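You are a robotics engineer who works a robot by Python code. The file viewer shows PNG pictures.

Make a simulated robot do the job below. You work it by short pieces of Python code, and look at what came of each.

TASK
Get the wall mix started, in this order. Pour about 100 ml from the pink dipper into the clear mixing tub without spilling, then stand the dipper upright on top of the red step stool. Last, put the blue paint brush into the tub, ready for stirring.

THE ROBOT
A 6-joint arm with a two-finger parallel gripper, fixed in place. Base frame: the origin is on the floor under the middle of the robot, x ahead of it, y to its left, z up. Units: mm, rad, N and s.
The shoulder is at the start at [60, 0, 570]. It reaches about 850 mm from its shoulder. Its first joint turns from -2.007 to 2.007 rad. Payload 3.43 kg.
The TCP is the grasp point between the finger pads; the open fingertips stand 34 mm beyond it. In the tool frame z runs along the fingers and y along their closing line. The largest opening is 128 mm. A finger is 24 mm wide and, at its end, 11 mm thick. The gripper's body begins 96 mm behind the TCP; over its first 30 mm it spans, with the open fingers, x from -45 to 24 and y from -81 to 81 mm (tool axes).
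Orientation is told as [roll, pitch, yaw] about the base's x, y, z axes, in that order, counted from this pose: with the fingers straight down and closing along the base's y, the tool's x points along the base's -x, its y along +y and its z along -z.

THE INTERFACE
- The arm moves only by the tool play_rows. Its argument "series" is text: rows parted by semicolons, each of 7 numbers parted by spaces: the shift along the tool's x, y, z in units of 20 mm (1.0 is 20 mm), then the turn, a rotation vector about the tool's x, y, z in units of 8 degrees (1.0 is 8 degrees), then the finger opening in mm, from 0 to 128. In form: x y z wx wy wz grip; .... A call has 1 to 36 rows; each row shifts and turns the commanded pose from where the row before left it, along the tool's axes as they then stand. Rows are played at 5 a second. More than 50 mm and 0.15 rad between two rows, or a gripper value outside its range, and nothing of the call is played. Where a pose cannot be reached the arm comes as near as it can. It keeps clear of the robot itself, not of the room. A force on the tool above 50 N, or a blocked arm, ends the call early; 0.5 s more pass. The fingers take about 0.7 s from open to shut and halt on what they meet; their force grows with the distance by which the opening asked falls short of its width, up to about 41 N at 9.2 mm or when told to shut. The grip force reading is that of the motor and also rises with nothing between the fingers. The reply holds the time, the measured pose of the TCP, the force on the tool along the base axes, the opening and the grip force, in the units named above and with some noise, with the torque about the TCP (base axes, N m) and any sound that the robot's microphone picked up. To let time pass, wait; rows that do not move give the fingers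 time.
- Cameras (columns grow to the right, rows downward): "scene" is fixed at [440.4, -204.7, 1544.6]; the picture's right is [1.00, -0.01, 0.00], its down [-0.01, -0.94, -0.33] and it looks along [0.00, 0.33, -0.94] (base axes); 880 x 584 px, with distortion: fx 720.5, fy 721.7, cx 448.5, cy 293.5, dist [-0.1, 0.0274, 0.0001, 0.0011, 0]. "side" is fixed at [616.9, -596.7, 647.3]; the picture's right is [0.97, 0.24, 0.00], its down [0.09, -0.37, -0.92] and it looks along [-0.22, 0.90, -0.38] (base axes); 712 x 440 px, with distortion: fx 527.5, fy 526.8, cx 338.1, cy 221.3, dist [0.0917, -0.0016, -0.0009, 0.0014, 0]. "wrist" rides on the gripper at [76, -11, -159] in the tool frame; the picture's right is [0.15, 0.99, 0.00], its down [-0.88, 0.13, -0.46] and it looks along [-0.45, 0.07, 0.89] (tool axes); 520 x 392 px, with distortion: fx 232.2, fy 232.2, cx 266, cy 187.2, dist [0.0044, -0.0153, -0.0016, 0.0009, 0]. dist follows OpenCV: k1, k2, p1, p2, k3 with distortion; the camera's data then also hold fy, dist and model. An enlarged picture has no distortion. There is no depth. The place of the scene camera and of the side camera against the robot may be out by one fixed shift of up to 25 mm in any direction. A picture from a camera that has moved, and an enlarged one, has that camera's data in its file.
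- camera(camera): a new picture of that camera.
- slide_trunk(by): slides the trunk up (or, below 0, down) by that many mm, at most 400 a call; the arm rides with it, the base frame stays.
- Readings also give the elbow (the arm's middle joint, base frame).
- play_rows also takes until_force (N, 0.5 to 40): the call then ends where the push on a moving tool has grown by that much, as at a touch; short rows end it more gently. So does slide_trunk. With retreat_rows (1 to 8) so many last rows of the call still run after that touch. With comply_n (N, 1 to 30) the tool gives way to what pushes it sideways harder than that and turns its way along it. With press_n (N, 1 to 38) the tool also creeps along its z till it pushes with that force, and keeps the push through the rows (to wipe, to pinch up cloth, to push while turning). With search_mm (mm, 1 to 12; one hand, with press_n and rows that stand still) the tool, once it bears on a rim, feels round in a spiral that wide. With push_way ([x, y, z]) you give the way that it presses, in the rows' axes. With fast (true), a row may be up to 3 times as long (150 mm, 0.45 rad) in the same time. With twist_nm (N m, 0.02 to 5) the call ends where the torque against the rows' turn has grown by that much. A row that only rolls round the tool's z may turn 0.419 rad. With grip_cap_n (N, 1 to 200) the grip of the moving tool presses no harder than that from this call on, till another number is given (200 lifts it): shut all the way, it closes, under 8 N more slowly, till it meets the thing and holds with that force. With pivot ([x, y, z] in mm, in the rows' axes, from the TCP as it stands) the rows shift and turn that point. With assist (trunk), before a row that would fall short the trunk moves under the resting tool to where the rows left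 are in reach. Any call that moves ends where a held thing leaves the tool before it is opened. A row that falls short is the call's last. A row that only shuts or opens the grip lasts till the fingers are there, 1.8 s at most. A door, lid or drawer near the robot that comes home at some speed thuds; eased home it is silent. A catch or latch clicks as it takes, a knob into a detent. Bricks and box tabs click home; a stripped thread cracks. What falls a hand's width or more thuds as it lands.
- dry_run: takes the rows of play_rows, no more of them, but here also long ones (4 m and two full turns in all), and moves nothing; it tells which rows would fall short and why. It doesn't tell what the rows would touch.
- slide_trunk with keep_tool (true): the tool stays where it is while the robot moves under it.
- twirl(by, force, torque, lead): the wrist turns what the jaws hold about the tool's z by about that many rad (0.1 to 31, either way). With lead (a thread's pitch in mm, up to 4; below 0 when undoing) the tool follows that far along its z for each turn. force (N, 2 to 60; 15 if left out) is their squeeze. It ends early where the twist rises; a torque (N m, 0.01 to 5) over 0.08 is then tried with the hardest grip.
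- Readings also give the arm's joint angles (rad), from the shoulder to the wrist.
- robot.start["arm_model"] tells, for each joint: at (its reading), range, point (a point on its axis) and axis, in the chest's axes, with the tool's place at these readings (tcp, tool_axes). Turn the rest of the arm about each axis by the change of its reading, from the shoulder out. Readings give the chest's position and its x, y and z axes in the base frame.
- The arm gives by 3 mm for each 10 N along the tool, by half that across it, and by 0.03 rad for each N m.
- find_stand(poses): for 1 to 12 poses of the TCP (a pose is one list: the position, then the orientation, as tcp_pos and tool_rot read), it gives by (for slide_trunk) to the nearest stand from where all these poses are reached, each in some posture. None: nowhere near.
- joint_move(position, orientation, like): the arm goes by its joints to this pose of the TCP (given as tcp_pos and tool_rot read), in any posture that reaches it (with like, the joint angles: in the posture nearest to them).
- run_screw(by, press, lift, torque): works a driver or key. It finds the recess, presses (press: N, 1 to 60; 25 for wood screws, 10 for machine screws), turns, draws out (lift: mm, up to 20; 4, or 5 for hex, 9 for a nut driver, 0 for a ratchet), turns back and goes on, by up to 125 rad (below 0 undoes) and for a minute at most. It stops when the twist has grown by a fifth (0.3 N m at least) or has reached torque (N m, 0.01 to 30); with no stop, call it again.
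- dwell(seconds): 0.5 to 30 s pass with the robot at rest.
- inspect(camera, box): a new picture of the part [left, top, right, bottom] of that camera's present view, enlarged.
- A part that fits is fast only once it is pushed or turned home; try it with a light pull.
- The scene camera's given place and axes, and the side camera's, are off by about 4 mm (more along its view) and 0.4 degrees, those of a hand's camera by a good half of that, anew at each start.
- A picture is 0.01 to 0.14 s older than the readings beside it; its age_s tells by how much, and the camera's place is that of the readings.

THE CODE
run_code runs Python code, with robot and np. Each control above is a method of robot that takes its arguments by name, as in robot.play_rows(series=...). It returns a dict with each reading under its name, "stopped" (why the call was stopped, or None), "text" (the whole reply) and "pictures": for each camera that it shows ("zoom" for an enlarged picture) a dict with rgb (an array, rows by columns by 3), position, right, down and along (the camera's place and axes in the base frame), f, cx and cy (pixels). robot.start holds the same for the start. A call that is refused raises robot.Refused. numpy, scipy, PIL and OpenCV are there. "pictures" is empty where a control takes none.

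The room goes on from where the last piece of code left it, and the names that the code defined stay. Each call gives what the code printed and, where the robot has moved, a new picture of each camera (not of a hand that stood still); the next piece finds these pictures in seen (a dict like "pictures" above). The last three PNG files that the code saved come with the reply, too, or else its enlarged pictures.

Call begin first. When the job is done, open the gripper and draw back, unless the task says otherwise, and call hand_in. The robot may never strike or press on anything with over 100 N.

Request:
begin()

```text
The code runs in /workdir/runs/start0.
clock: 0.0
tcp_pos: [455.8, 143.7, 518.9]
tool_rot: [0.0, 0.0, -0.001]
contact_force: [0.2, 0.0, 0.2]
ft_torque: [-0.01, 0.02, 0.01]
gripper_width: 127.9
grasp_force: 0.0
joint angles: [-0.347, 0.311, 0.0, 1.609, 0.0, 1.222, 0.347]
elbow: [176.7, 40.8, 844.3]
trunk travel left (down, up): [-250.0, 740.0]
chest position: [-0.9, -0.3, 569.7]
chest axes: [[1.0, 0.0, 0.0], [0.0, 1.0, 0.0], [0.0, 0.0, 1.0]]
at 0 s; pictures: scene, wrist, side
```

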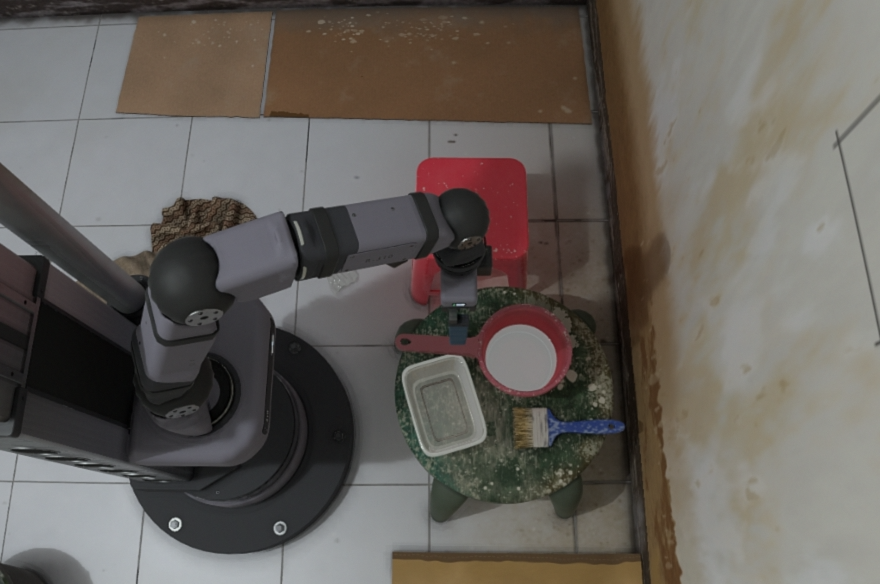

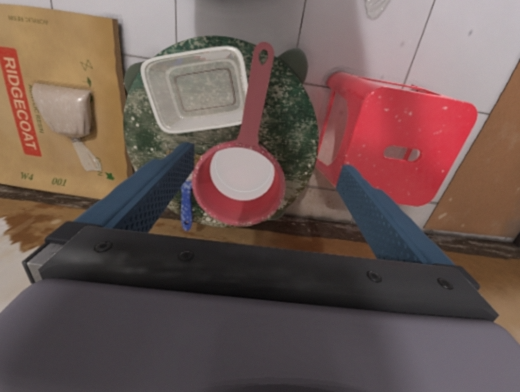

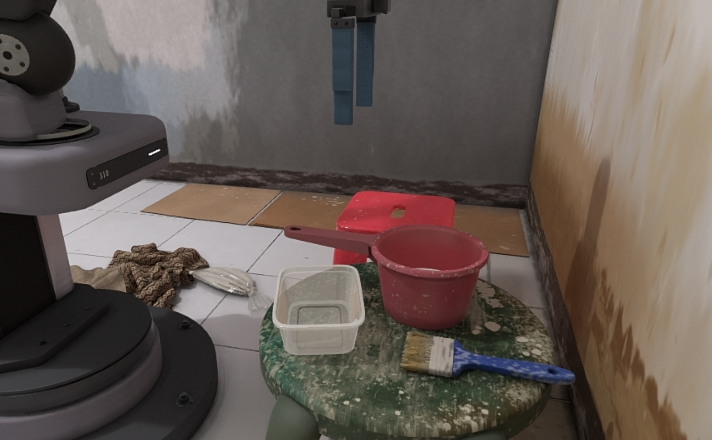

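```python
import numpy as np, cv2
from PIL import Image
print(robot.start.keys())
print(robot.start['text'])
print(robot.start['arm_model'])
for k,v in robot.start['pictures'].items():
    print(k,{a:(b if a!='rgb' else b.shape) for a,b in v.items()})
r1=robot.inspect(camera='scene',box=[380,270,640,520])
r2=robot.inspect(camera='side',box=[250,170,590,420])
r3=robot.inspect(camera='wrist',box=[110,20,330,240])
for r in (r1,r2,r3):
    print(r['text']); v=r['pictures']['zoom']; print({a:(b if a!='rgb' else b.shape) for a,b in v.items()})
```

```text
dict_keys(['stopped', 'text', 'clock', 'tcp_pos', 'tool_rot', 'contact_force', 'ft_torque', 'gripper_width', 'grasp_force', 'joint angles', 'elbow', 'trunk travel left (down, up)', 'chest position', 'chest axes', 'pictures', 'arm_model'])
clock: 0.0
tcp_pos: [455.8, 143.7, 518.9]
tool_rot: [0.0, 0.0, -0.001]
contact_force: [0.2, 0.0, 0.2]
ft_torque: [-0.01, 0.02, 0.01]
gripper_width: 127.9
grasp_force: 0.0
joint angles: [-0.347, 0.311, 0.0, 1.609, 0.0, 1.222, 0.347]
elbow: [176.7, 40.8, 844.3]
trunk travel left (down, up): [-250.0, 740.0]
chest position: [-0.9, -0.3, 569.7]
chest axes: [[1.0, 0.0, 0.0], [0.0, 1.0, 0.0], [0.0, 0.0, 1.0]]
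{'at': [-0.34767, 0.31154, 0.0, 1.60867, -0.00017, 1.22121, 0.34784], 'range': [[-1.95477, 1.95477], [-0.31416, 2.70526], [0.0, 0.0], [0.03491, 2.56563], [-2.86234, 2.86234], [-2.00713, 2.00713], [-3.00197, 3.00197]], 'point': [[60.0, 0.0, -100.0], [60.0, 0.0, 0.0], [85.7, 9.3, 84.8], [176.9, 42.4, 272.0], [273.8, 77.5, 271.7], [455.8, 143.4, 201.1], [455.8, 143.4, 131.1]], 'axis': [[0.0, 0.0, -1.0], [-0.3407, 0.9402, 0.0], [0.0, 0.0, 0.0], [-0.3407, 0.9402, 0.0], [0.8834, 0.3201, -0.3423], [-0.3408, 0.9401, -0.0002], [0.0003, -0.0001, -1.0]], 'slides': [False, False, False, False, False, False, False], 'tcp': [455.9, 143.4, -49.9], 'tool_axes': [[-1.0, 0.0001, -0.0003], [0.0001, 1.0, -0.0001], [0.0003, -0.0001, -1.0]]}
scene {'position': array([ 440.4, -204.7, 1544.6]), 'right': array([ 1.    , -0.0069,  0.    ]), 'down': array([-0.0065, -0.944 , -0.3298]), 'along': array([ 0.0023,  0.3298, -0.944 ]), 'f': 720.5, 'cx': 448.5, 'cy': 293.5, 'fy': 721.7, 'dist': array([-0.1   ,  0.0274,  0.0001,  0.0011,  0.    ]), 'model': 'radial', 'age_s': 0.049, 'rgb': (584, 880, 3)}
wrist {'position': array([378.8, 131.1, 679.2]), 'right': array([-1.461e-01,  9.892e-01, -8.000e-04]), 'down': array([0.8806, 0.1304, 0.4556]), 'along': array([ 0.4508,  0.066 , -0.8902]), 'f': 232.2, 'cx': 266.0, 'cy': 187.2, 'fy': 232.2, 'dist': array([ 0.0044, -0.0153, -0.0016,  0.0009,  0.    ]), 'model': 'radial', 'age_s': 0.027, 'rgb': (392, 520, 3)}
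side {'position': array([ 616.9, -596.7,  647.3]), 'right': array([0.9711, 0.2389, 0.    ]), 'down': array([ 0.0913, -0.3711, -0.9241]), 'along': array([-0.2207,  0.8973, -0.3822]), 'f': 527.5, 'cx': 338.1, 'cy': 221.3, 'fy': 526.8, 'dist': array([ 0.0917, -0.0016, -0.0009,  0.0014,  0.    ]), 'model': 'radial', 'age_s': 0.037, 'rgb': (440, 712, 3)}
2.29 times; it has an f, cx and cy of its own
{'position': array([ 440.4, -204.7, 1544.6]), 'right': array([ 1.    , -0.0069,  0.    ]), 'down': array([-0.0065, -0.944 , -0.3298]), 'along': array([ 0.0023,  0.3298, -0.944 ]), 'f': 1650.0, 'cx': 296.7, 'cy': 53.9, 'age_s': 0.049, 'rgb': (580, 880, 3)}
1.79 times; it has an f, cx and cy of its own
{'position': array([ 616.9, -596.7,  647.3]), 'right': array([0.9711, 0.2389, 0.    ]), 'down': array([ 0.0913, -0.3711, -0.9241]), 'along': array([-0.2207,  0.8973, -0.3822]), 'f': 943.6, 'cx': 214.2, 'cy': 91.5, 'age_s': 0.037, 'rgb': (443, 712, 3)}
1.77 times; it has an f, cx and cy of its own
{'position': array([378.8, 131.1, 679.2]), 'right': array([-1.461e-01,  9.892e-01, -8.000e-04]), 'down': array([0.8806, 0.1304, 0.4556]), 'along': array([ 0.4508,  0.066 , -0.8902]), 'f': 410.4, 'cx': 342.7, 'cy': 297.5, 'age_s': 0.027, 'rgb': (392, 520, 3)}
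at 0 s; pictures: 002_zoom.png, 003_zoom.png, 004_zoom.png
```

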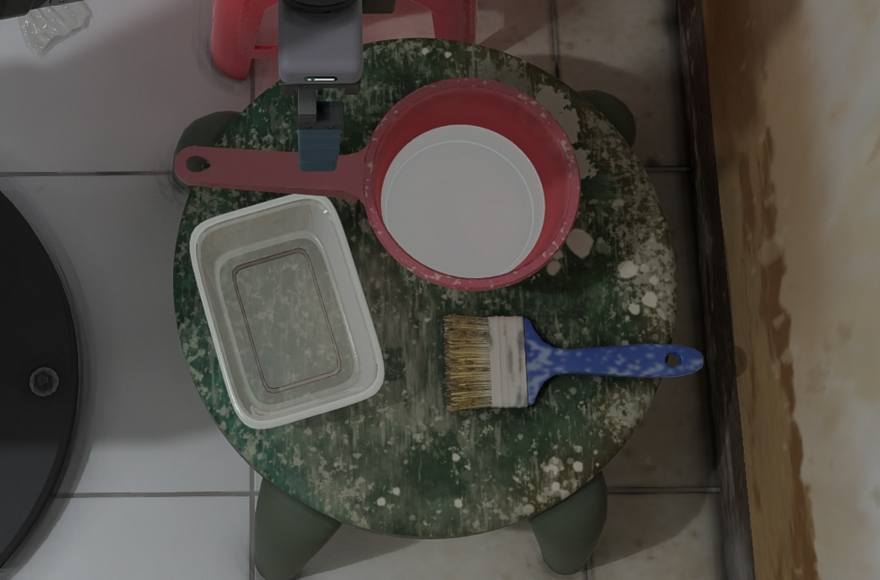

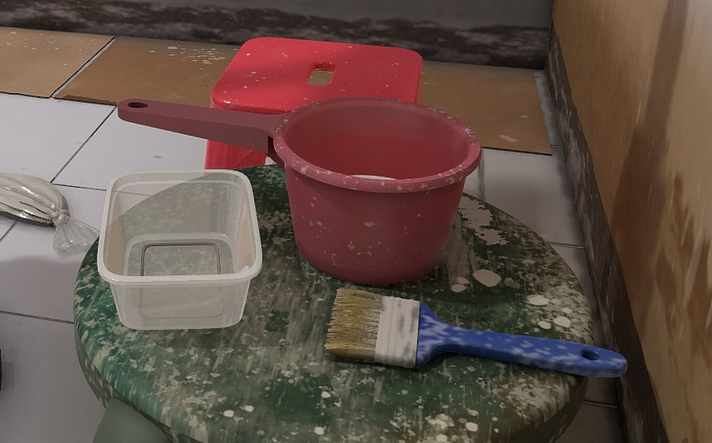

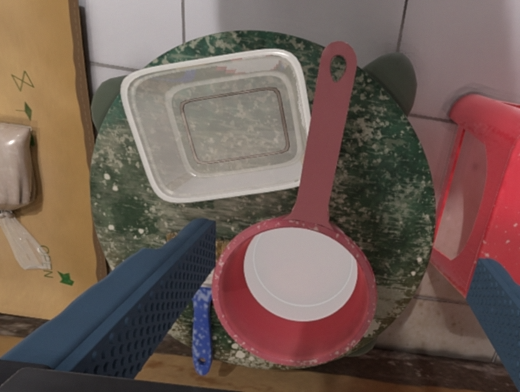

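```python
from scipy.spatial.transform import Rotation as Rot
from scipy.optimize import least_squares
np.set_printoptions(precision=2,suppress=True,linewidth=160)
def K(p):
    return np.array([[p['f'],0,p['cx']],[0,p.get('fy',p['f']),p['cy']],[0,0,1.]])
def D(p): return np.array(p['dist'],float) if 'dist' in p else np.zeros(5)
def RC(p): return np.array([p['right'],p['down'],p['along']],float)
def ray(p,uv):
    n=cv2.undistortPoints(np.array([[uv]],float),K(p),D(p))[0,0]
    d=RC(p).T@np.array([n[0],n[1],1.]); return np.array(p['position'],float),d/np.linalg.norm(d)
def proj(p,P):
    P=np.atleast_2d(np.array(P,float)); c=(P-p['position'])@RC(p).T
    return cv2.projectPoints(c.reshape(-1,1,3),np.zeros(3),np.zeros(3),K(p),D(p))[0].reshape(-1,2)
def onz(p,uv,z):
    o,d=ray(p,uv); return o+d*(z-o[2])/d[2]
def tri(*obs):
    A=np.zeros((3,3));b=np.zeros(3);rs=[]
    for p,uv in obs:
        o,d=ray(p,uv);M=np.eye(3)-np.outer(d,d);A+=M;b+=M@o;rs.append((o,M))
    X=np.linalg.solve(A,b);return X,np.array([np.linalg.norm(M@(X-o)) for o,M in rs])
zs,zd,zw=[r['pictures']['zoom'] for r in (r1,r2,r3)]
print('handle hole',tri((zs,(198,164)),(zd,(137,105)),(zw,(338,67))))
print('handle hole',tri((zs,(198,164)),(zd,(137,105))))
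print('brush hole',tri((zs,(673,360)),(zd,(590,354)),(zw,(202,355))))
print('brush hole',tri((zs,(673,360)),(zd,(590,354))))
print('brush ferrule',tri((zs,(527,408)),(zd,(415,365))))
print('brush ferrule',tri((zs,(523,317)),(zd,(420,302))))
S0=robot.start['pictures']
print('stool hole',tri((zd,(322,73)),(S0['wrist'],(402,153))))
print(proj(zs,[455.8,143.7-70,485]),proj(S0['side'],[[455.8,143.7-70,485],[455.8,143.7+70,485]]))
def save(p,name,scale=1):
    im=Image.fromarray(p['rgb'] if isinstance(p,dict) else p)
    if scale!=1: im=im.resize((int(im.width*scale),int(im.height*scale)),Image.LANCZOS)
    im.save(name)
a=robot.inspect(camera='side',box=[275,205,500,345])['pictures']['zoom']
b=robot.inspect(camera='scene',box=[385,295,585,405])['pictures']['zoom']
c=robot.inspect(camera='side',box=[325,5,395,135])['pictures']['zoom']
```

```text
handle hole (array([366.93, 129.48, 319.56]), array([4.53, 1.85, 4.41]))
handle hole (array([366.45, 135.18, 315.63]), array([0.23, 0.23]))
brush hole (array([738.92,  -7.02, 218.91]), array([ 5.44,  6.43, 11.26]))
brush hole (array([743.54,  -3.02, 220.28]), array([1.2, 1.2]))
brush ferrule (array([624.72, -39.38, 216.21]), array([0.42, 0.42]))
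brush ferrule (array([624.79,  32.35, 220.14]), array([0.44, 0.44]))
stool hole (array([490.55, 414.79, 249.31]), array([5.75, 5.75]))
[[317.06 184.66]] [[340.93 135.52]
 [362.   115.13]]
at 0 s; pictures: 005_zoom.png, 006_zoom.png, 007_zoom.png
```

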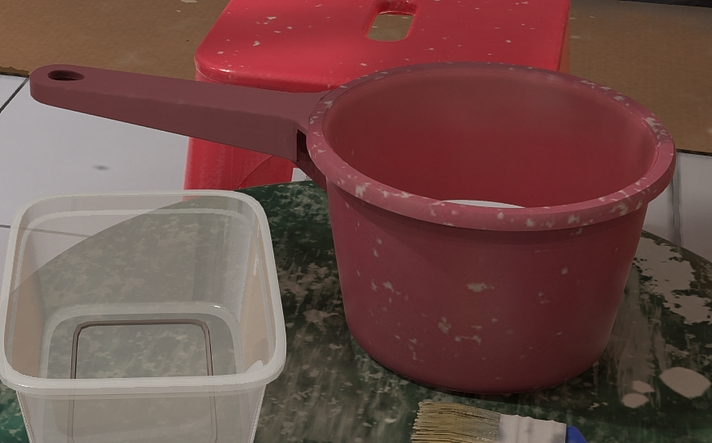

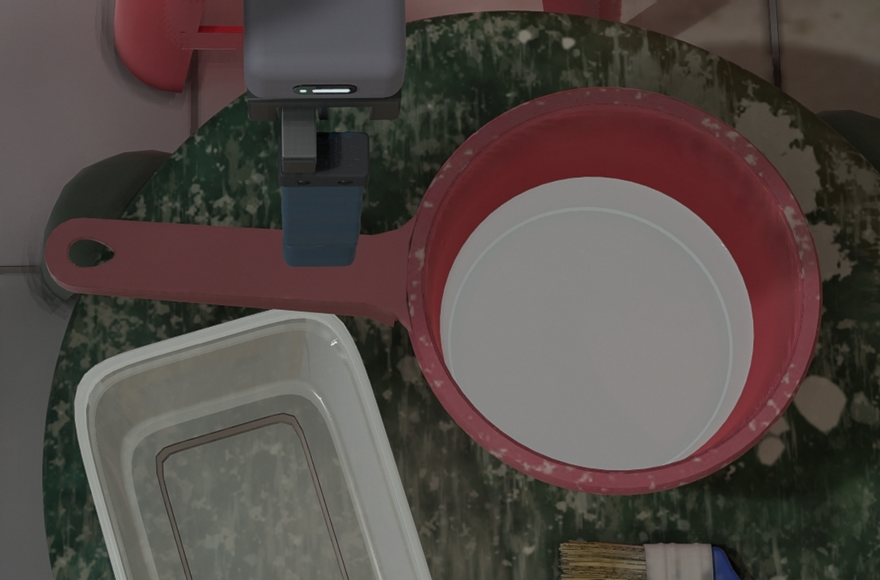

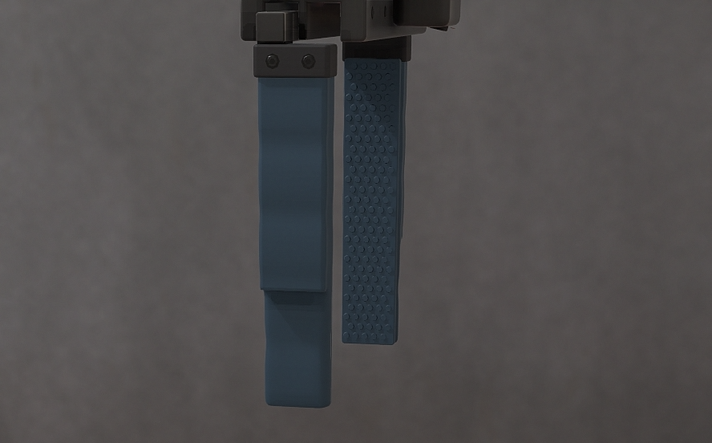

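```python
Pn=np.array([455.8,143.7-75,484.9]);Pf=np.array([455.8,143.7+64,484.9])
X,e=tri((c,(297,407)),(b,(320,266)));print(X,e,Pn-X)
def res(s):
    return np.r_[(proj(c,Pn-s)[0]-(297,407))/c['f']*700,(proj(c,Pf-s)[0]-(369,344))/c['f']*800,(proj(b,Pn-s)[0]-(320,266))/b['f']*1100]
o=least_squares(res,np.zeros(3));print(o.x,o.fun)
```

```text
[456.81  79.53 497.91] [0.38 0.38] [ -1.01 -10.83 -13.01]
[ -1.16 -10.92 -12.76] [-0.18  0.3  -0.4  -0.26  0.55 -0.14]
at 0 s; pictures: none, as the robot has not moved
```

```python
SH=o.x.copy()
def fx(p):
    q=dict(p)
    if np.linalg.norm(np.array(p['position'])-[440.4,-204.7,1544.6])<1 or np.linalg.norm(np.array(p['position'])-[616.9,-596.7,647.3])<1:
        q['position']=np.array(p['position'])+SH
    return q
A,B,ZS,ZD=fx(a),fx(b),fx(zs),fx(zd)
print('handle hole',tri((B,(91,253)),(A,(65,75)),(zw,(338,67))))
print('handle hole',tri((B,(91,253)),(A,(65,75))))
print('brush hole',tri((ZS,(673,360)),(ZD,(590,354)),(zw,(202,355))))
def circ(c,r,n=np.array([0,0,1.]),N=720):
    n=np.array(n,float);n/=np.linalg.norm(n)
    u=np.cross(n,[0,1,0.]) if abs(n[1])<.9 else np.cross(n,[1,0,0.]);u/=np.linalg.norm(u);v=np.cross(n,u)
    t=np.linspace(0,2*np.pi,N,endpoint=False)[:,None]
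    return np.array(c)+r*(np.cos(t)*u+np.sin(t)*v)
def cdist(p,C,pts):
    q=proj(p,C);out=[]
    for t in pts:
        d=np.linalg.norm(q-t,axis=1);i=d.argmin();e=q[(i+1)%len(q)]-q[i-1];e/=np.linalg.norm(e)
        w=np.array(t)-q[i];out.append(e[0]*w[1]-e[1]*w[0])
    return np.array(out)
def fitc(obs,x0):
    o=least_squares(lambda x:np.concatenate([cdist(p,circ(x[:3],x[3]),pts) for p,pts in obs]),x0);return o.x,o.fun
print('outer rim',fitc([(B,[(612,87),(821,290),(615,494),(407,290),(760,146),(470,145)]),(A,[(307,130),(675,150),(480,62),(530,217),(400,194)])],[555,110,300,75]))
print('inner rim',fitc([(B,[(612,103),(805,290),(615,471),(422,290)]),(A,[(323,125),(659,148),(480,68),(520,207)])],[555,110,300,70]))
print('liquid',fitc([(B,[(595,177),(753,330),(441,330),(710,226),(485,222)]),(A,[(445,201),(480,200),(520,205)])],[555,110,240,60]))
print('bottom',fitc([(B,[(590,208),(731,340),(690,247),(490,250)]),(A,[(470,393),(400,378),(560,386),(352,340)])],[555,110,200,55]))
# tub
for nm,u,v in [('FL',(197,232),(112,180)),('FR',(322,199),(243,175)),('NL',(245,424),(104,277)),('NR',(380,390),(256,274))]:
    print(nm,tri((ZS,u),(ZD,v)))
```

```text
handle hole (array([365.32, 124.55, 302.86]), array([0.7 , 0.21, 0.57]))
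handle hole (array([365.66, 123.82, 303.39]), array([0.21, 0.21]))
brush hole (array([741.05, -14.28, 205.77]), array([0.78, 3.18, 3.81]))
outer rim (array([576.71, 108.5 , 303.72,  83.65]), array([ 1.54, -3.54,  1.3 ,  0.6 ,  2.42, -2.58,  1.09,  0.76, -1.37,  2.14, -3.72]))
inner rim (array([576.28, 110.13, 302.42,  76.68]), array([-1.07, -0.41, -0.79,  1.79, -0.64,  1.92, -1.  , -1.04]))
liquid (array([576.24, 109.8 , 232.44,  65.94]), array([ 0.19, -0.78,  0.84,  0.84, -1.08, -1.31,  0.21,  1.15]))
bottom (array([576.71, 110.32, 197.76,  61.55]), array([ 0.45, -1.82,  2.6 , -2.52, -2.15,  1.16,  0.34,  2.05]))
FL (array([358.51,  81.86, 249.08]), array([4., 4.]))
FR (array([463.44, 109.16, 252.66]), array([1.82, 1.82]))
NL (array([400.98, -66.85, 251.66]), array([0.09, 0.09]))
NR (array([505.83, -41.97, 254.66]), array([1.63, 1.63]))
at 0 s; pictures: none, as the robot has not moved
```

```python
R0=np.diag([-1.,1,-1])
def rpy2R(r): return Rot.from_euler('xyz',r).as_matrix()@R0
def R2rpy(R): return Rot.from_matrix(R@R0.T).as_euler('xyz')
def rv(axis,deg): 
    a=np.array(axis,float);return Rot.from_rotvec(a/np.linalg.norm(a)*np.radians(deg)).as_matrix()
class St: pass
st=St(); st.p=np.array(robot.start['tcp_pos'],float); st.R=rpy2R(robot.start['tool_rot']); st.g=128; st.last=robot.start
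def rows_of(poses,g,p=None,R=None):
    p=st.p.copy() if p is None else p; R=st.R.copy() if R is None else R; out=[]
    for i,(q,Q) in enumerate(poses):
        s=R.T@(np.array(q)-p)/20; w=Rot.from_matrix(R.T@Q).as_rotvec()/np.radians(8)
        gg=g[i] if hasattr(g,'__len__') else g
        out.append(' '.join('%.5f'%x for x in np.r_[s,w])+' %.1f'%gg); p=np.array(q,float);R=Q
    return out
def interp(p0,R0_,p1,R1,v=25,w=5,smooth=True,n=None):
    d=np.linalg.norm(np.array(p1)-p0); r=Rot.from_matrix(R1@R0_.T).as_rotvec(); ang=np.degrees(np.linalg.norm(r))
    k=1.57 if smooth else 1
    if n is None: n=max(1,int(np.ceil(k*max(d/v,ang/w))))
    t=np.arange(1,n+1)/n
    if smooth: t=(1-np.cos(np.pi*t))/2
    return [(p0+(np.array(p1)-p0)*s,Rot.from_rotvec(r*s).as_matrix()@R0_) for s in t]
def show(r):
    print('t',r['clock'],'pos',r['tcp_pos'],'rot',r['tool_rot'],'F',r['contact_force'],'T',r['ft_torque'],'w',r['gripper_width'],'gf',r['grasp_force'],'q',r['joint angles'],'stop',r['stopped'])
def sync(r):
    st.p=np.array(r['tcp_pos'],float);st.R=rpy2R(r['tool_rot']);st.last=r
def play(poses,g=None,quiet=False,**kw):
    g=st.g if g is None else g
    for i in range(0,len(poses),36):
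        ch=poses[i:i+36]; gg=g[i:i+36] if hasattr(g,'__len__') else g
        r=robot.play_rows(series='; '.join(rows_of(ch,gg)),**kw); st.last=r
        st.g=gg[-1] if hasattr(gg,'__len__') else gg
        if r['stopped']:
            sync(r);print(r['text']);return r
        st.p,st.R=np.array(ch[-1][0],float),ch[-1][1]
    if not quiet:
        show(r);print('   err',np.array(r['tcp_pos'])-st.p,np.degrees(Rot.from_matrix(rpy2R(r['tool_rot'])@st.R.T).as_rotvec()))
    return r
def move(p=None,R=None,g=None,v=25,w=5,smooth=True,n=None,**kw):
    p=st.p if p is None else np.array(p,float);R=st.R if R is None else R
    return play(interp(st.p,st.R,p,R,v,w,smooth,n),g,**kw)
def dry(wps):
    poses=[(np.array(p,float),R) for p,R in wps]
    r=robot.dry_run(series='; '.join(rows_of(poses,st.g)));print(r['text']);return r
def cam(n): return fx(robot.camera(camera=n)['pictures'][n])
def zoom(n,box): return fx(robot.inspect(camera=n,box=box)['pictures']['zoom'])
r=robot.dwell(seconds=3);print(r['text'])
r=move([540,400,470],R0);print(r['text'])
W1=cam('wrist')
W1z=zoom('wrist',[150,30,370,220])
```

```text
clock: 3.0
tcp_pos: [455.8, 143.7, 518.9]
tool_rot: [0.0, 0.0, -0.001]
contact_force: [0.0, 0.4, -0.6]
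mean force: [-0.03, 0.02, 0.13]
ft_torque: [0.03, -0.02, 0.01]
gripper_width: 127.9
grasp_force: 0.0
joint angles: [-0.347, 0.311, 0.0, 1.609, 0.0, 1.222, 0.347]
elbow: [176.7, 40.8, 844.3]
trunk travel left (down, up): [-250.0, 740.0]
chest position: [-0.9, -0.3, 569.7]
chest axes: [[1.0, 0.0, 0.0], [0.0, 1.0, 0.0], [0.0, 0.0, 1.0]]
t 6.3 pos [523.0, 352.2, 478.5] rot [0.0, -0.002, -0.001] F [0.2, 0.3, -0.5] T [0.05, -0.01, -0.03] w 127.9 gf 0.0 q [-0.653, 1.169, 0.0, 0.262, 0.0, 1.71, 0.653] stop None
   err [-17.  -47.8   8.5] [-0.   -0.11 -0.06]
clock: 6.3
tcp_pos: [523.0, 352.2, 478.5]
tool_rot: [0.0, -0.002, -0.001]
contact_force: [0.2, 0.3, -0.5]
ft_torque: [0.05, -0.01, -0.03]
gripper_width: 127.9
grasp_force: 0.0
joint angles: [-0.653, 1.169, 0.0, 0.262, 0.0, 1.71, 0.653]
elbow: [288.1, 172.8, 650.4]
out of reach, approached as far as the arm can: row 14 (row 14: the arm is stretched; short by 16.0 mm and 0.0 rad)
joints allow a turn about the tool's z of: [2.269, -3.665]
trunk travel left (down, up): [-250.0, 740.0]
chest position: [0.8, 0.8, 568.2]
chest axes: [[1.0, 0.0, 0.0001], [0.0, 1.0, 0.0], [-0.0001, 0.0, 1.0]]
at 6 s; pictures: scene, wrist, side, 011_zoom.png
```

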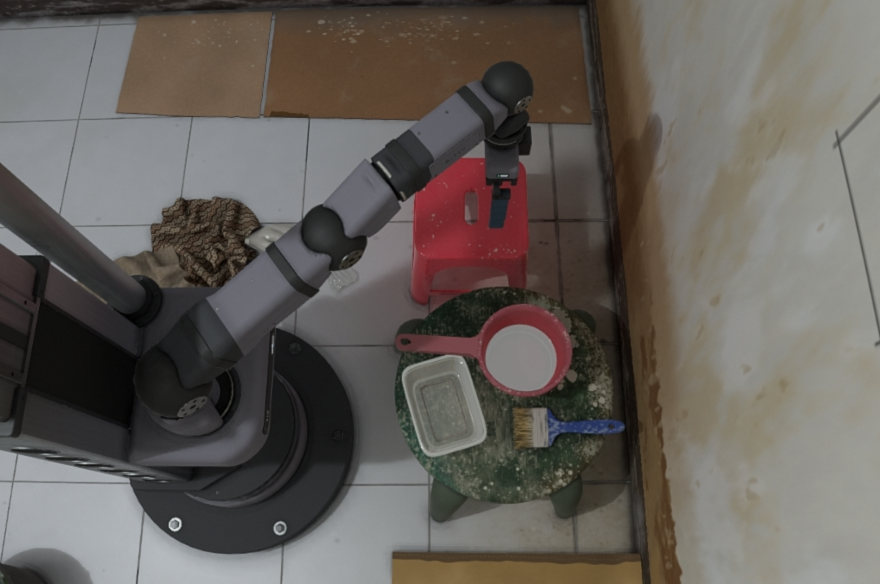

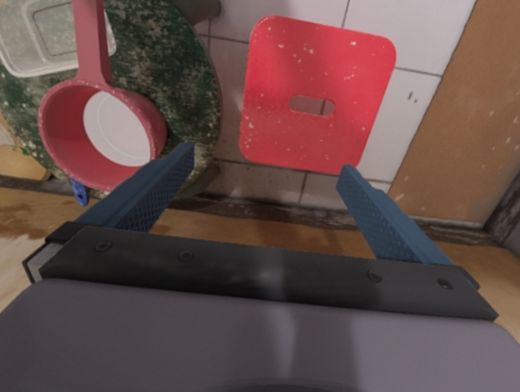

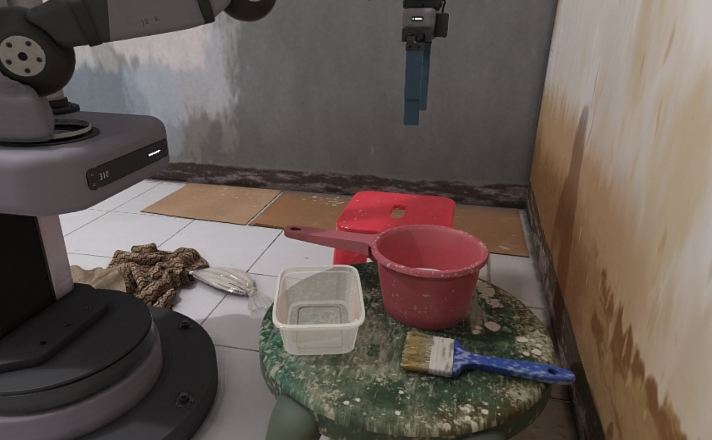

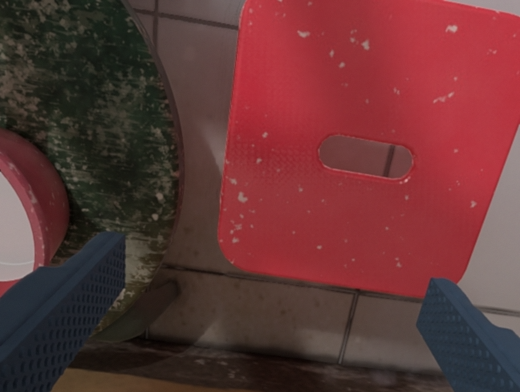

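```python
sync(r); st.R=R0.copy()
SC=fx(seen['scene']);SD=fx(seen['side'])
s1=zoom('scene',[400,145,560,270]); s2=zoom('side',[325,175,475,265])
print('slot',tri((W1z,(366,158)),(ZD,(322,73)),(SC,(471,207)),(S0['wrist'],(402,153))))
AM=robot.start['arm_model']
at=np.array(AM['at']);pts=np.array(AM['point']);axs=np.array(AM['axis']);rng=np.array(AM['range'])
J=[0,1,3,4,5,6]
def fk(q,cz=569.7,allp=False):
    R=np.eye(3);t=np.zeros(3);P=[]
    for i in J:
        P.append(R@pts[i]+t+[0,0,cz])
        Q=Rot.from_rotvec(axs[i]/np.linalg.norm(axs[i])*(q[i]-at[i])).as_matrix()
        t=t+R@(pts[i]-Q@pts[i]);R=R@Q
    p=R@np.array(AM['tcp'])+t+[0,0,cz];T=R@np.array(AM['tool_axes']).T
    return (p,T,P) if allp else (p,T)
def ik(p,R,q0,cz=569.7):
    def f(x):
        q=np.zeros(7);q[J]=x;a,b=fk(q,cz)
        return np.r_[a-p,300*Rot.from_matrix(b@R.T).as_rotvec()]
    x0=np.clip(np.array(q0)[J],rng[J,0]+1e-3,rng[J,1]-1e-3)
    o=least_squares(f,x0,bounds=(rng[J,0],rng[J,1]));q=np.zeros(7);q[J]=o.x
    return q,np.linalg.norm(o.fun)
print(fk(r['joint angles'],568.2,True))
```

```text
slot (array([490.64, 424.05, 230.55]), array([1.99, 1.78, 2.92, 1.09]))
(array([522.61, 353.81, 477.96]), array([[-1.,  0.,  0.],
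       [ 0.,  1.,  0.],
       [-0.,  0., -1.]]), [array([ 60. ,   0. , 468.2]), array([ 60. ,   0. , 568.2]), array([287.98, 174.43, 652.15]), array([360.35, 229.78, 700.32]), array([522.44, 353.7 , 728.96]), array([522.46, 353.73, 658.96])])
at 6 s; pictures: 013_zoom.png, 014_zoom.png
```

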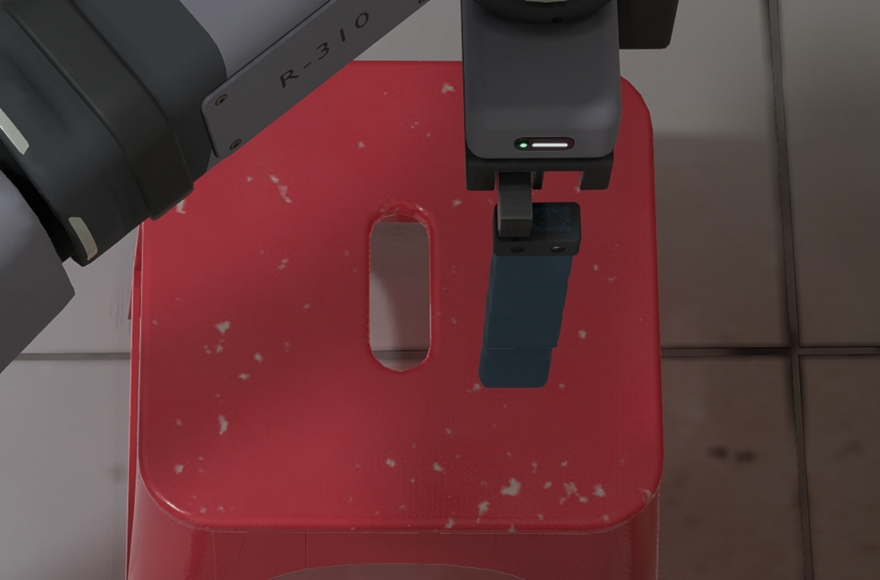

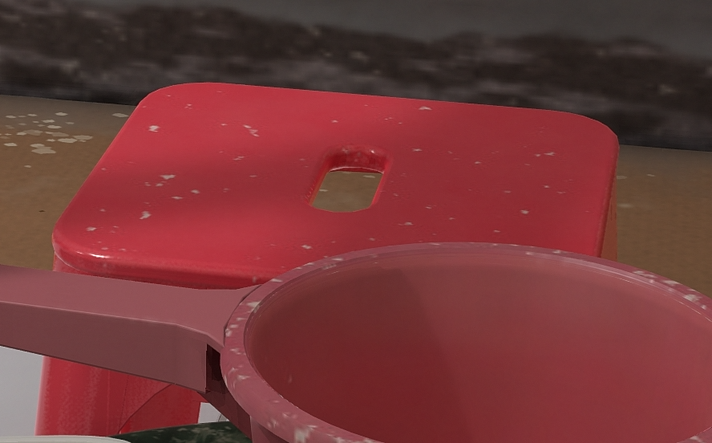

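```python
r=move([500,120,400],R0)
W2=cam('wrist');save(W2,'w2.png',2)
r=move([500,20,385],R0)
W3=cam('wrist');save(W3,'w3.png',2)
r=move([620,0,385],R0)
W4=cam('wrist');save(W4,'w4.png',2)
```

```text
t 9.7 pos [499.1, 122.6, 400.6] rot [0.0, 0.0, -0.001] F [1.1, 0.3, 0.6] T [0.02, 0.0, 0.02] w 127.9 gf 0.0 q [-0.272, 0.572, 0.0, 1.625, 0.0, 0.942, 0.271] stop None
   err [-0.9  2.6  0.6] [ 0.    0.   -0.06]
t 11.5 pos [501.0, 22.3, 387.4] rot [0.002, 0.0, -0.001] F [-0.1, 0.6, -1.2] T [0.01, 0.0, -0.03] w 127.9 gf 0.0 q [-0.051, 0.553, 0.0, 1.714, 0.002, 0.874, 0.051] stop None
   err [1.  2.3 2.4] [ 0.11 -0.   -0.06]
t 13.6 pos [622.1, 4.5, 385.3] rot [0.0, 0.0, -0.001] F [-0.7, 0.1, -0.2] T [0.0, -0.02, 0.0] w 127.9 gf 0.0 q [-0.007, 0.97, 0.0, 0.956, 0.0, 1.216, 0.009] stop None
   err [2.1 4.5 0.3] [ 0.    0.   -0.06]
at 14 s; pictures: scene, wrist, side, w2.png, w3.png, w4.png
```

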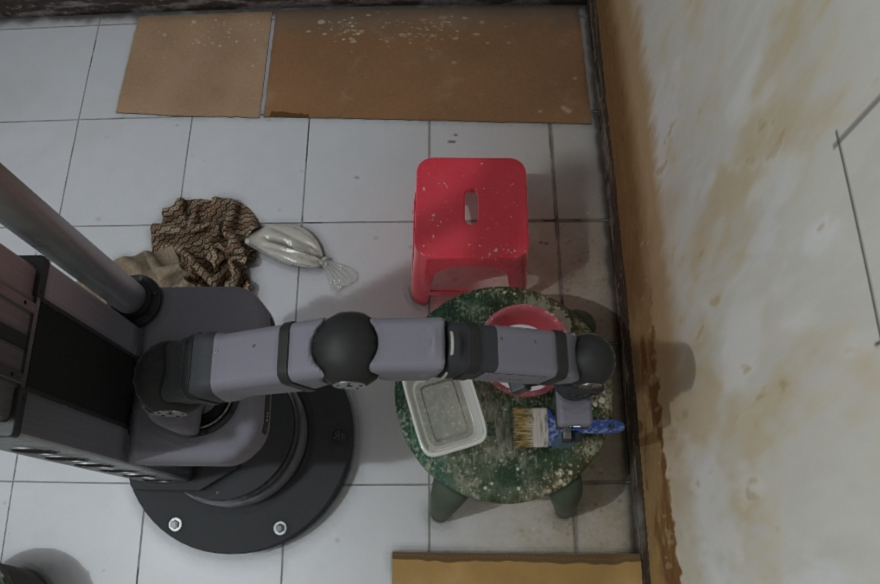

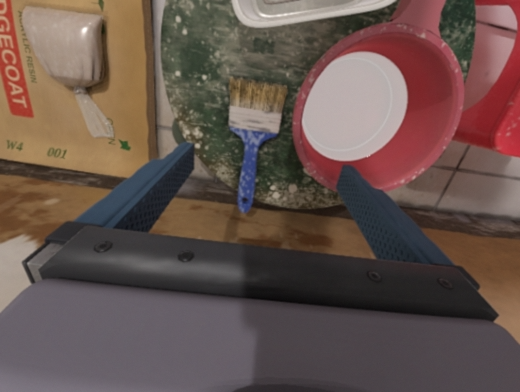

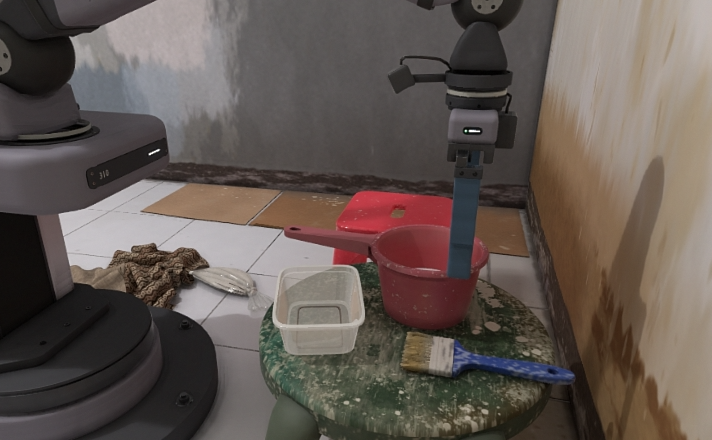

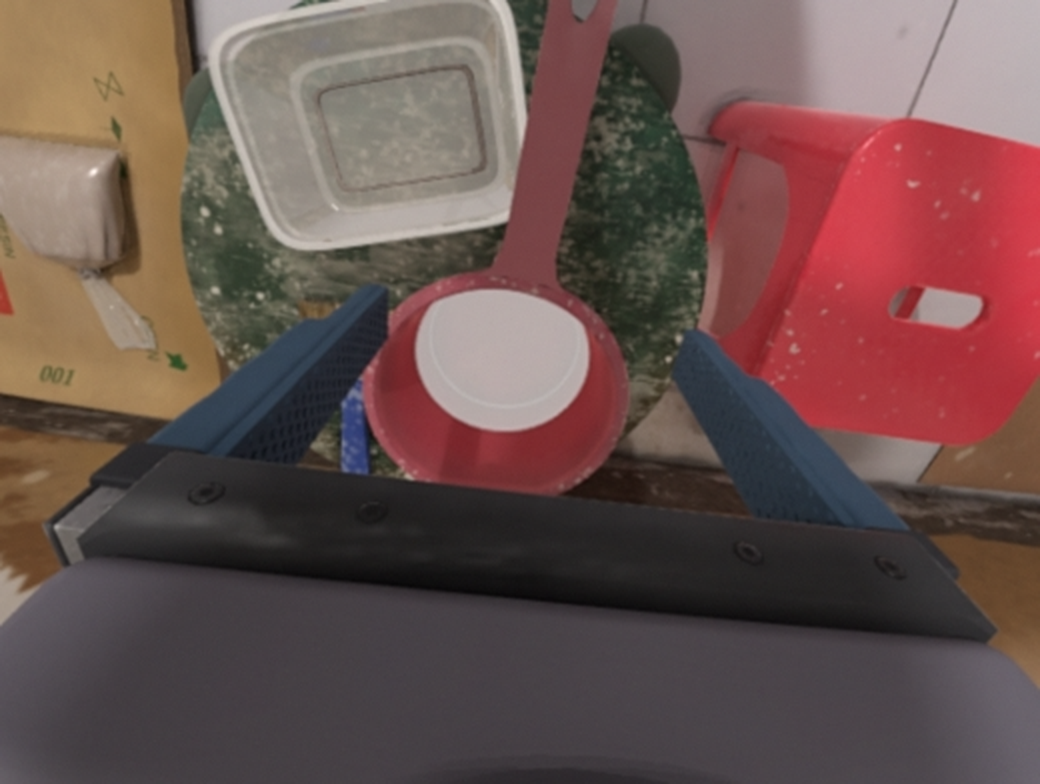

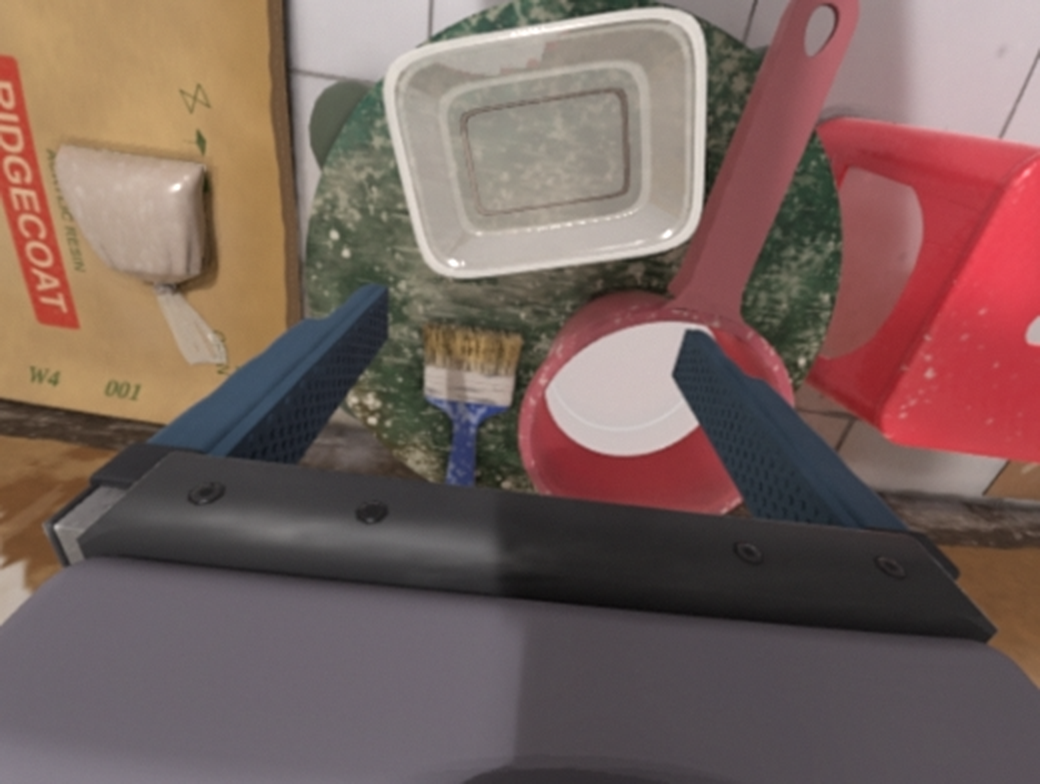

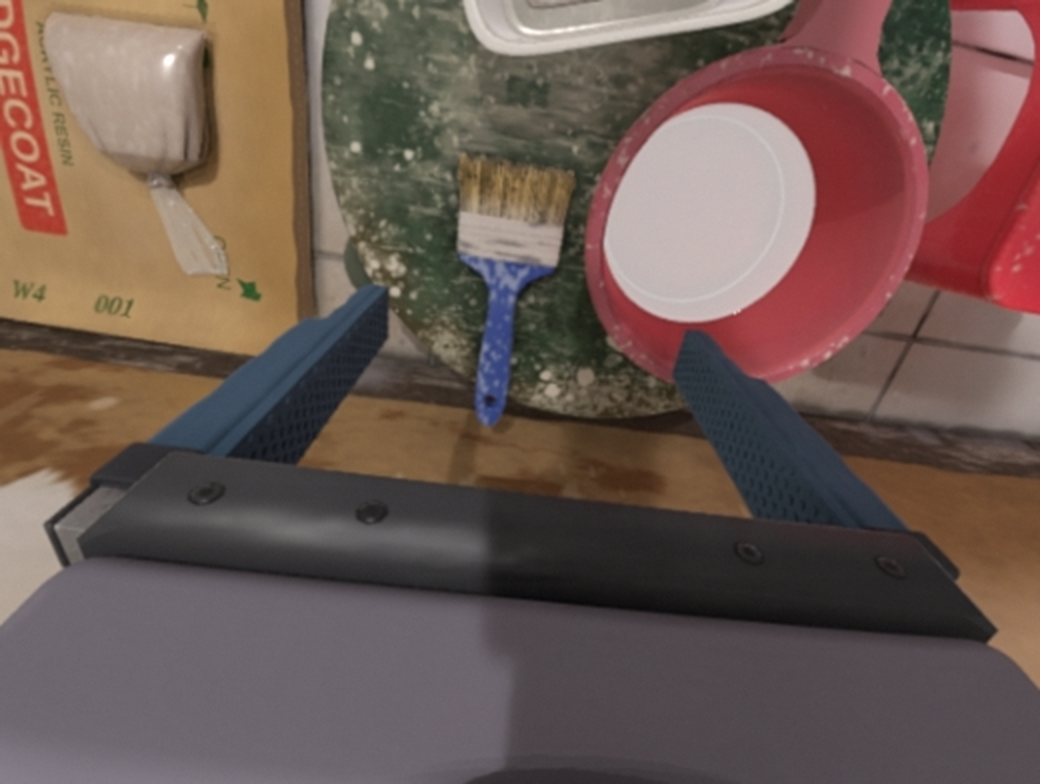

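```python
sync(r)
h=lambda u,v:((u+.5)/2-.5,(v+.5)/2-.5)
print('hole',tri((W3,h(821,28)),(zw,(338,67)),(B,(91,253)),(A,(65,75))))
print('handle edges W2 z=302')
for u in [(548,10),(531,110),(510,215),(497,262),(614,10),(590,110),(566,215),(556,262)]: print(u,onz(W2,h(*u),302))
print('handle edges scene')
for u in [(90,219),(200,225),(280,230),(370,234),(90,292),(200,296),(280,299),(350,302),(44,255)]: print(u,onz(B,u,302))
# side view: near face of the handle
def ony(p,uv,y):
    o,d=ray(p,uv); return o+d*(y-o[1])/d[1]
for u in [(60,86),(60,107),(150,97),(150,128),(240,109),(240,150),(272,115),(272,157),(296,125),(296,162)]:
    P=ony(A,u,108); P=ony(A,u,110-(P[0]-365)*0.065); print('side',u,P)
print('tub inner bottom rect')
for u2,u3,us,ua in [((320,92),(463,113),(261,392),None),((472,66),(625,89),(233,268),(76,323)),((487,173),(630,196),(307,248),(207,322)),((341,193),(480,216),(343,372),None)]:
    ob=[(W2,h(*u2)),(W3,h(*u3)),(ZS,us)]
    if ua: ob.append((A,ua))
    print(tri(*ob))
def rrect(cx,cy,z,L,W,yaw,rad,N=60):
    P=[]
    for k,(sx,sy) in enumerate([(1,1),(-1,1),(-1,-1),(1,-1)]):
        t=np.linspace(k*np.pi/2,(k+1)*np.pi/2,N//3)
        P.append(np.c_[sx*(W/2-rad)+rad*np.cos(t),sy*(L/2-rad)+rad*np.sin(t)])
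    Q=[]
    for k in range(4):
        Q.append(P[k]);Q.append(np.linspace(P[k][-1],P[(k+1)%4][0],N*2)[1:-1])
    Q=np.vstack(Q);c,s=np.cos(yaw),np.sin(yaw)
    return np.c_[cx+c*Q[:,0]-s*Q[:,1],cy+s*Q[:,0]+c*Q[:,1],np.full(len(Q),z)]
obs=[(W3,[h(*u) for u in [(385,110),(410,215),(470,277),(560,269),(660,254),(703,190),(706,80),(640,8),(520,27),(430,44)]]),
     (W2,[h(*u) for u in [(210,70),(240,170),(310,249),(420,239),(520,60),(290,9)]]),
     (ZS,[(200,290),(222,385),(300,421),(350,406),(375,340),(345,240),(280,198),(225,214)]),
     (ZD,[(175,170),(100,240),(180,277),(257,225)])]
o=least_squares(lambda x:np.concatenate([cdist(p,rrect(*x),pp) for p,pp in obs]),[432,20,252,168,118,.25,18]);print(o.x,np.degrees(o.x[5]),o.fun);TUB=o.x
print('brush')
print('hole',tri((W4,h(490,401)),(ZS,(673,360)),(ZD,(590,354))))
print('ferr',tri((W4,h(458,253)),(W3,h(425,397)),(ZS,(527,408)),(ZD,(415,365))))
print('ferr',tri((W4,h(558,267)),(W3,h(512,404)),(ZS,(523,317)),(ZD,(420,302))))
print('tip',tri((W4,h(460,156)),(W3,h(425,326)),(ZS,(447,410))))
print('tip',tri((W4,h(573,172)),(W3,h(524,336)),(ZS,(445,315)),(ZD,(337,290))))
print('end',tri((W4,h(488,424)),(ZS,(704,361)),(ZD,(627,364))))
```

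```text
hole (array([365.32, 124.96, 303.12]), array([1.15, 0.34, 1.09, 0.34]))
handle edges W2 z=302
(548, 10) [374.15 110.77 302.  ]
(531, 110) [413.69 108.97 302.  ]
(510, 215) [463.12 105.02 302.  ]
(497, 262) [488.84 100.99 302.  ]
(614, 10) [369.82 139.82 302.  ]
(590, 110) [409.54 137.12 302.  ]
(566, 215) [458.78 134.38 302.  ]
(556, 262) [484.06 133.37 302.  ]
handle edges scene
(90, 219) [365.19 138.53 302.  ]
(200, 225) [409.73 135.7  302.  ]
(280, 230) [442.09 133.38 302.  ]
(370, 234) [478.46 131.45 302.  ]
(90, 292) [365.58 108.06 302.  ]
(200, 296) [409.77 106.1  302.  ]
(280, 299) [441.89 104.64 302.  ]
(350, 302) [469.97 103.21 302.  ]
(44, 255) [346.83 123.57 302.  ]
side (60, 86) [367.45 109.8  303.51]
side (60, 107) [367.05 109.83 292.1 ]
side (150, 97) [414.29 106.82 303.85]
side (150, 128) [414.08 106.83 287.24]
side (240, 109) [459.67 103.9  303.67]
side (240, 150) [459.87 103.89 281.99]
side (272, 115) [475.49 102.88 302.71]
side (272, 157) [475.86 102.86 280.59]
side (296, 125) [487.31 102.12 299.14]
side (296, 162) [487.74 102.09 279.69]
tub inner bottom rect
(array([416.24, -35.54, 193.27]), array([3.21, 1.69, 4.38]))
(array([388.79,  65.43, 197.33]), array([1.69, 0.27, 0.39, 1.97]))
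(array([450.67,  82.45, 197.53]), array([2.15, 1.51, 1.41, 1.84]))
(array([479.3 , -19.73, 201.72]), array([1.74, 1.08, 1.92]))
[ 432.94   21.37  255.6   171.57  122.1     0.27 -710.25] 15.484954224301697 [ 0.04 -0.27  1.07  2.64  1.39  1.1   0.57  0.31 -0.15 -1.66 -1.11  1.72  1.33  3.45  0.77 -1.9   0.15  3.45  0.61  0.11 -2.74 -2.71 -0.13 -0.89 -1.81 -0.55
 -1.49 -0.82]
brush
hole (array([742.49, -14.13, 207.93]), array([0.44, 1.41, 1.01]))
ferr (array([624.95, -50.56, 206.34]), array([0.94, 4.47, 2.19, 2.28]))
ferr (array([624.01,  22.51, 207.29]), array([0.93, 1.44, 1.34, 0.45]))
tip (array([559.86, -51.83, 217.95]), array([0.26, 1.85, 2.1 ]))
tip (array([560.53,  23.25, 207.73]), array([1.45, 2.28, 0.17, 0.93]))
end (array([767.97, -14.02, 204.  ]), array([0.76, 1.26, 0.69]))
at 14 s; pictures: none, as the robot has not moved
```

```python
o=least_squares(lambda x:np.concatenate([cdist(p,rrect(*x),pp) for p,pp in obs]),[432,20,252,168,118,.25,18],bounds=([0,-99,0,0,0,-1,10],[999,99,999,300,300,1,30]));print(o.x,np.degrees(o.x[5]),o.fun);TUB=o.x
DC=np.array([576.5,109.8,303.5]);DYAW=-3.9
def graspT(phi,back=132,dz=-10.5,beyond=8):
    # tool pose in dipper frame (origin rim centre, x away from the handle)
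    R=rv([0,1,0],-phi)@R0
    p=np.array([-back,0,dz])-R[:,2]*beyond
    return p,R
def tool_from_dip(c,Rd,G): return c+Rd@G[0],Rd@G[1]
LIP=np.array([79,0,0.])
def pour_pose(lip,yaw,tilt,G):
    Rd=rv([0,0,1],yaw)@rv([0,1,0],tilt); return tool_from_dip(np.array(lip)-Rd@LIP,Rd,G)
for phi in (0,25,35,45):
    G=graspT(phi); print('phi',phi,G[0])
    q=np.array(st.last['joint angles'])
    seq=[('pre',tool_from_dip(DC+[0,0,70],rv([0,0,1],DYAW),G)),('grasp',tool_from_dip(DC,rv([0,0,1],DYAW),G)),('lift',tool_from_dip(DC+[0,0,90],rv([0,0,1],DYAW),G)),
      ('mid',tool_from_dip(np.array([520,110,395.]),rv([0,0,1],-40),G)),
      ('p0',pour_pose([433,22,395],-74.5,0,G)),('p30',pour_pose([433,22,355],-74.5,30,G)),('p45',pour_pose([433,22,325],-74.5,45,G)),('p60',pour_pose([433,22,305],-74.5,60,G)),
      ('p0',pour_pose([433,22,395],-74.5,0,G)),('mid',tool_from_dip(np.array([480,260,395.]),rv([0,0,1],-40),G)),('stool',tool_from_dip(np.array([491,422,340.]),rv([0,0,1],-10),G))]
    for nm,(p,R) in seq:
        q,e=ik(p,R,q);print('  ',nm,p,q,round(e,1))
```

```text
[432.94  21.37 255.62 171.61 122.08   0.27  24.84] 15.509397802675183 [ 0.01 -0.29  1.05  2.64  1.42  1.07  0.56  0.29 -0.14 -1.63 -1.02  1.7   1.33  3.46  0.77 -1.88  0.14  3.48  0.58  0.1  -2.76 -2.68 -0.16 -0.9  -1.83 -0.53
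 -1.48 -0.82]
phi 0 [-132.     0.    -2.5]
   pre [444.81 118.78 371.  ] [-0.3   0.48  0.    1.9   0.    0.76  0.37] 0.0
   grasp [444.81 118.78 301.  ] [-0.3   0.65  0.    1.91 -0.    0.58  0.37] 0.0
   lift [444.81 118.78 391.  ] [-0.3   0.44  0.    1.89  0.    0.82  0.37] 0.0
   mid [418.88 194.85 392.5 ] [-0.5   0.45  0.    1.86  0.    0.83  1.2 ] 0.0
   p0 [376.61 225.33 392.5 ] [-0.62  0.4   0.    1.95  0.    0.8   1.92] 0.0
   p30 [383.83 199.29 458.33] [-0.22  0.27  0.    2.01  0.64  1.    1.13] 0.0
   p45 [392.66 167.48 472.43] [0.01 0.36 0.   1.98 0.81 1.21 0.83] 0.0
   p60 [404.23 125.75 486.48] [0.21 0.52 0.   1.87 0.88 1.48 0.66] 0.0
   p0 [376.61 225.33 392.5 ] [-0.62  0.4   0.    1.95  0.    0.8   1.92] 0.0
   mid [378.88 344.85 392.5 ] [-0.82  0.63  0.    1.56  0.    0.95  1.52] 0.0
   stool [361.01 444.92 337.5 ] [-0.98  0.94  0.    1.18  0.    1.02  1.15] 0.0
phi 25 [-135.38    0.     -3.25]
   pre [441.43 119.01 370.25] [-0.43  0.3   0.    2.32 -1.    0.24  1.44] 0.0
   grasp [441.43 119.01 300.25] [-0.43  0.53  0.    2.31 -2.    0.22  2.47] 0.0
   lift [441.43 119.01 390.25] [-0.43  0.24  0.    2.31 -0.8   0.29  1.23] 0.0
   mid [416.29 197.02 391.75] [-0.77  0.43  0.    1.99 -0.64  0.78  1.94] 0.0
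   p0 [375.71 228.58 391.75] [-0.86  0.58  0.    1.74 -0.4   1.11  2.39] 0.0
   p30 [382.95 202.47 459.38] [-0.5   0.24  0.    1.92  0.1   0.96  1.75] 0.0
   p45 [391.88 170.29 474.29] [-0.24  0.21  0.    1.96  0.41  1.02  1.31] 0.0
   p60 [403.6  128.   489.03] [0.03 0.28 0.   1.92 0.62 1.22 0.97] 0.0
   p0 [375.71 228.58 391.75] [-0.86  0.58  0.    1.74 -0.4   1.11  2.39] 0.0
   mid [376.29 347.02 391.75] [-1.06  0.69  0.    1.54 -0.5   1.06  2.03] 0.0
   stool [357.68 445.51 336.75] [-1.18  0.87  0.    1.41 -0.58  0.85  1.74] 0.0
phi 35 [-136.59    0.     -3.95]
   pre [440.23 119.09 369.55] [-0.5   0.31  0.    2.45 -1.99  0.34  2.5 ] 0.0
   grasp [440.23 119.09 299.55] [-0.5   0.58  0.    2.42 -2.43  0.49  2.98] 0.0
   lift [440.23 119.09 389.55] [-0.5   0.23  0.    2.45 -1.79  0.32  2.28] 0.0
   mid [415.37 197.8  391.05] [-0.87  0.48  0.    2.01 -0.86  0.86  2.22] 0.0
   p0 [375.39 229.75 391.05] [-0.93  0.69  0.    1.63 -0.5   1.26  2.49] 0.0
   p30 [382.58 203.82 459.38] [-0.62  0.28  0.    1.87 -0.1   1.03  1.97] 0.0
   p45 [391.52 171.59 474.65] [-0.36  0.2   0.    1.94  0.21  1.    1.55] 0.0
   p60 [403.28 129.17 489.73] [-0.07  0.22  0.    1.92  0.47  1.14  1.14] 0.0
   p0 [375.39 229.75 391.05] [-0.93  0.69  0.    1.63 -0.5   1.26  2.49] 0.0
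   mid [375.37 347.8  391.05] [-1.14  0.76  0.    1.5  -0.65  1.15  2.19] 0.0
   stool [356.49 445.72 336.05] [-1.25  0.9   0.    1.45 -0.82  0.89  1.99] 0.0
phi 45 [-137.66    0.     -4.84]
   pre [439.16 119.16 368.66] [-0.58  0.37  0.    2.55  0.82 -0.62 -0.23] 0.0
   grasp [439.16 119.16 298.66] [-0.58  0.67  0.    2.49  0.63 -0.8   0.02] 0.0
   lift [439.16 119.16 388.66] [-0.58  0.29  0.    2.55  0.91 -0.57 -0.34] 0.0
   mid [414.55 198.48 390.16] [-0.96  0.56  0.    2.01  2.13 -0.98 -0.71] 0.0
   p0 [375.1  230.78 390.16] [-0.98  0.81  0.    1.52  2.57 -1.42 -0.59] 0.0
   p30 [382.21 205.14 459.13] [-0.73  0.34  0.    1.81  2.86 -1.12 -0.97] 5.0
   p45 [391.14 172.93 474.77] [-0.63  0.18  0.    2.01  2.86 -0.93 -1.04] 69.0
   p60 [402.93 130.43 490.21] [-0.54  0.06  0.    2.17  2.86 -0.76 -1.09] 140.0
   p0 [375.1  230.78 390.16] [-0.98  0.81  0.    1.52  2.57 -1.42 -0.59] 0.0
   mid [374.55 348.48 390.16] [-1.2   0.84  0.    1.45  2.37 -1.27 -0.84] 0.0
   stool [355.43 445.9  335.16] [-1.32  0.95  0.    1.45  2.13 -0.98 -0.94] 0.0
at 14 s; pictures: none, as the robot has not moved
```

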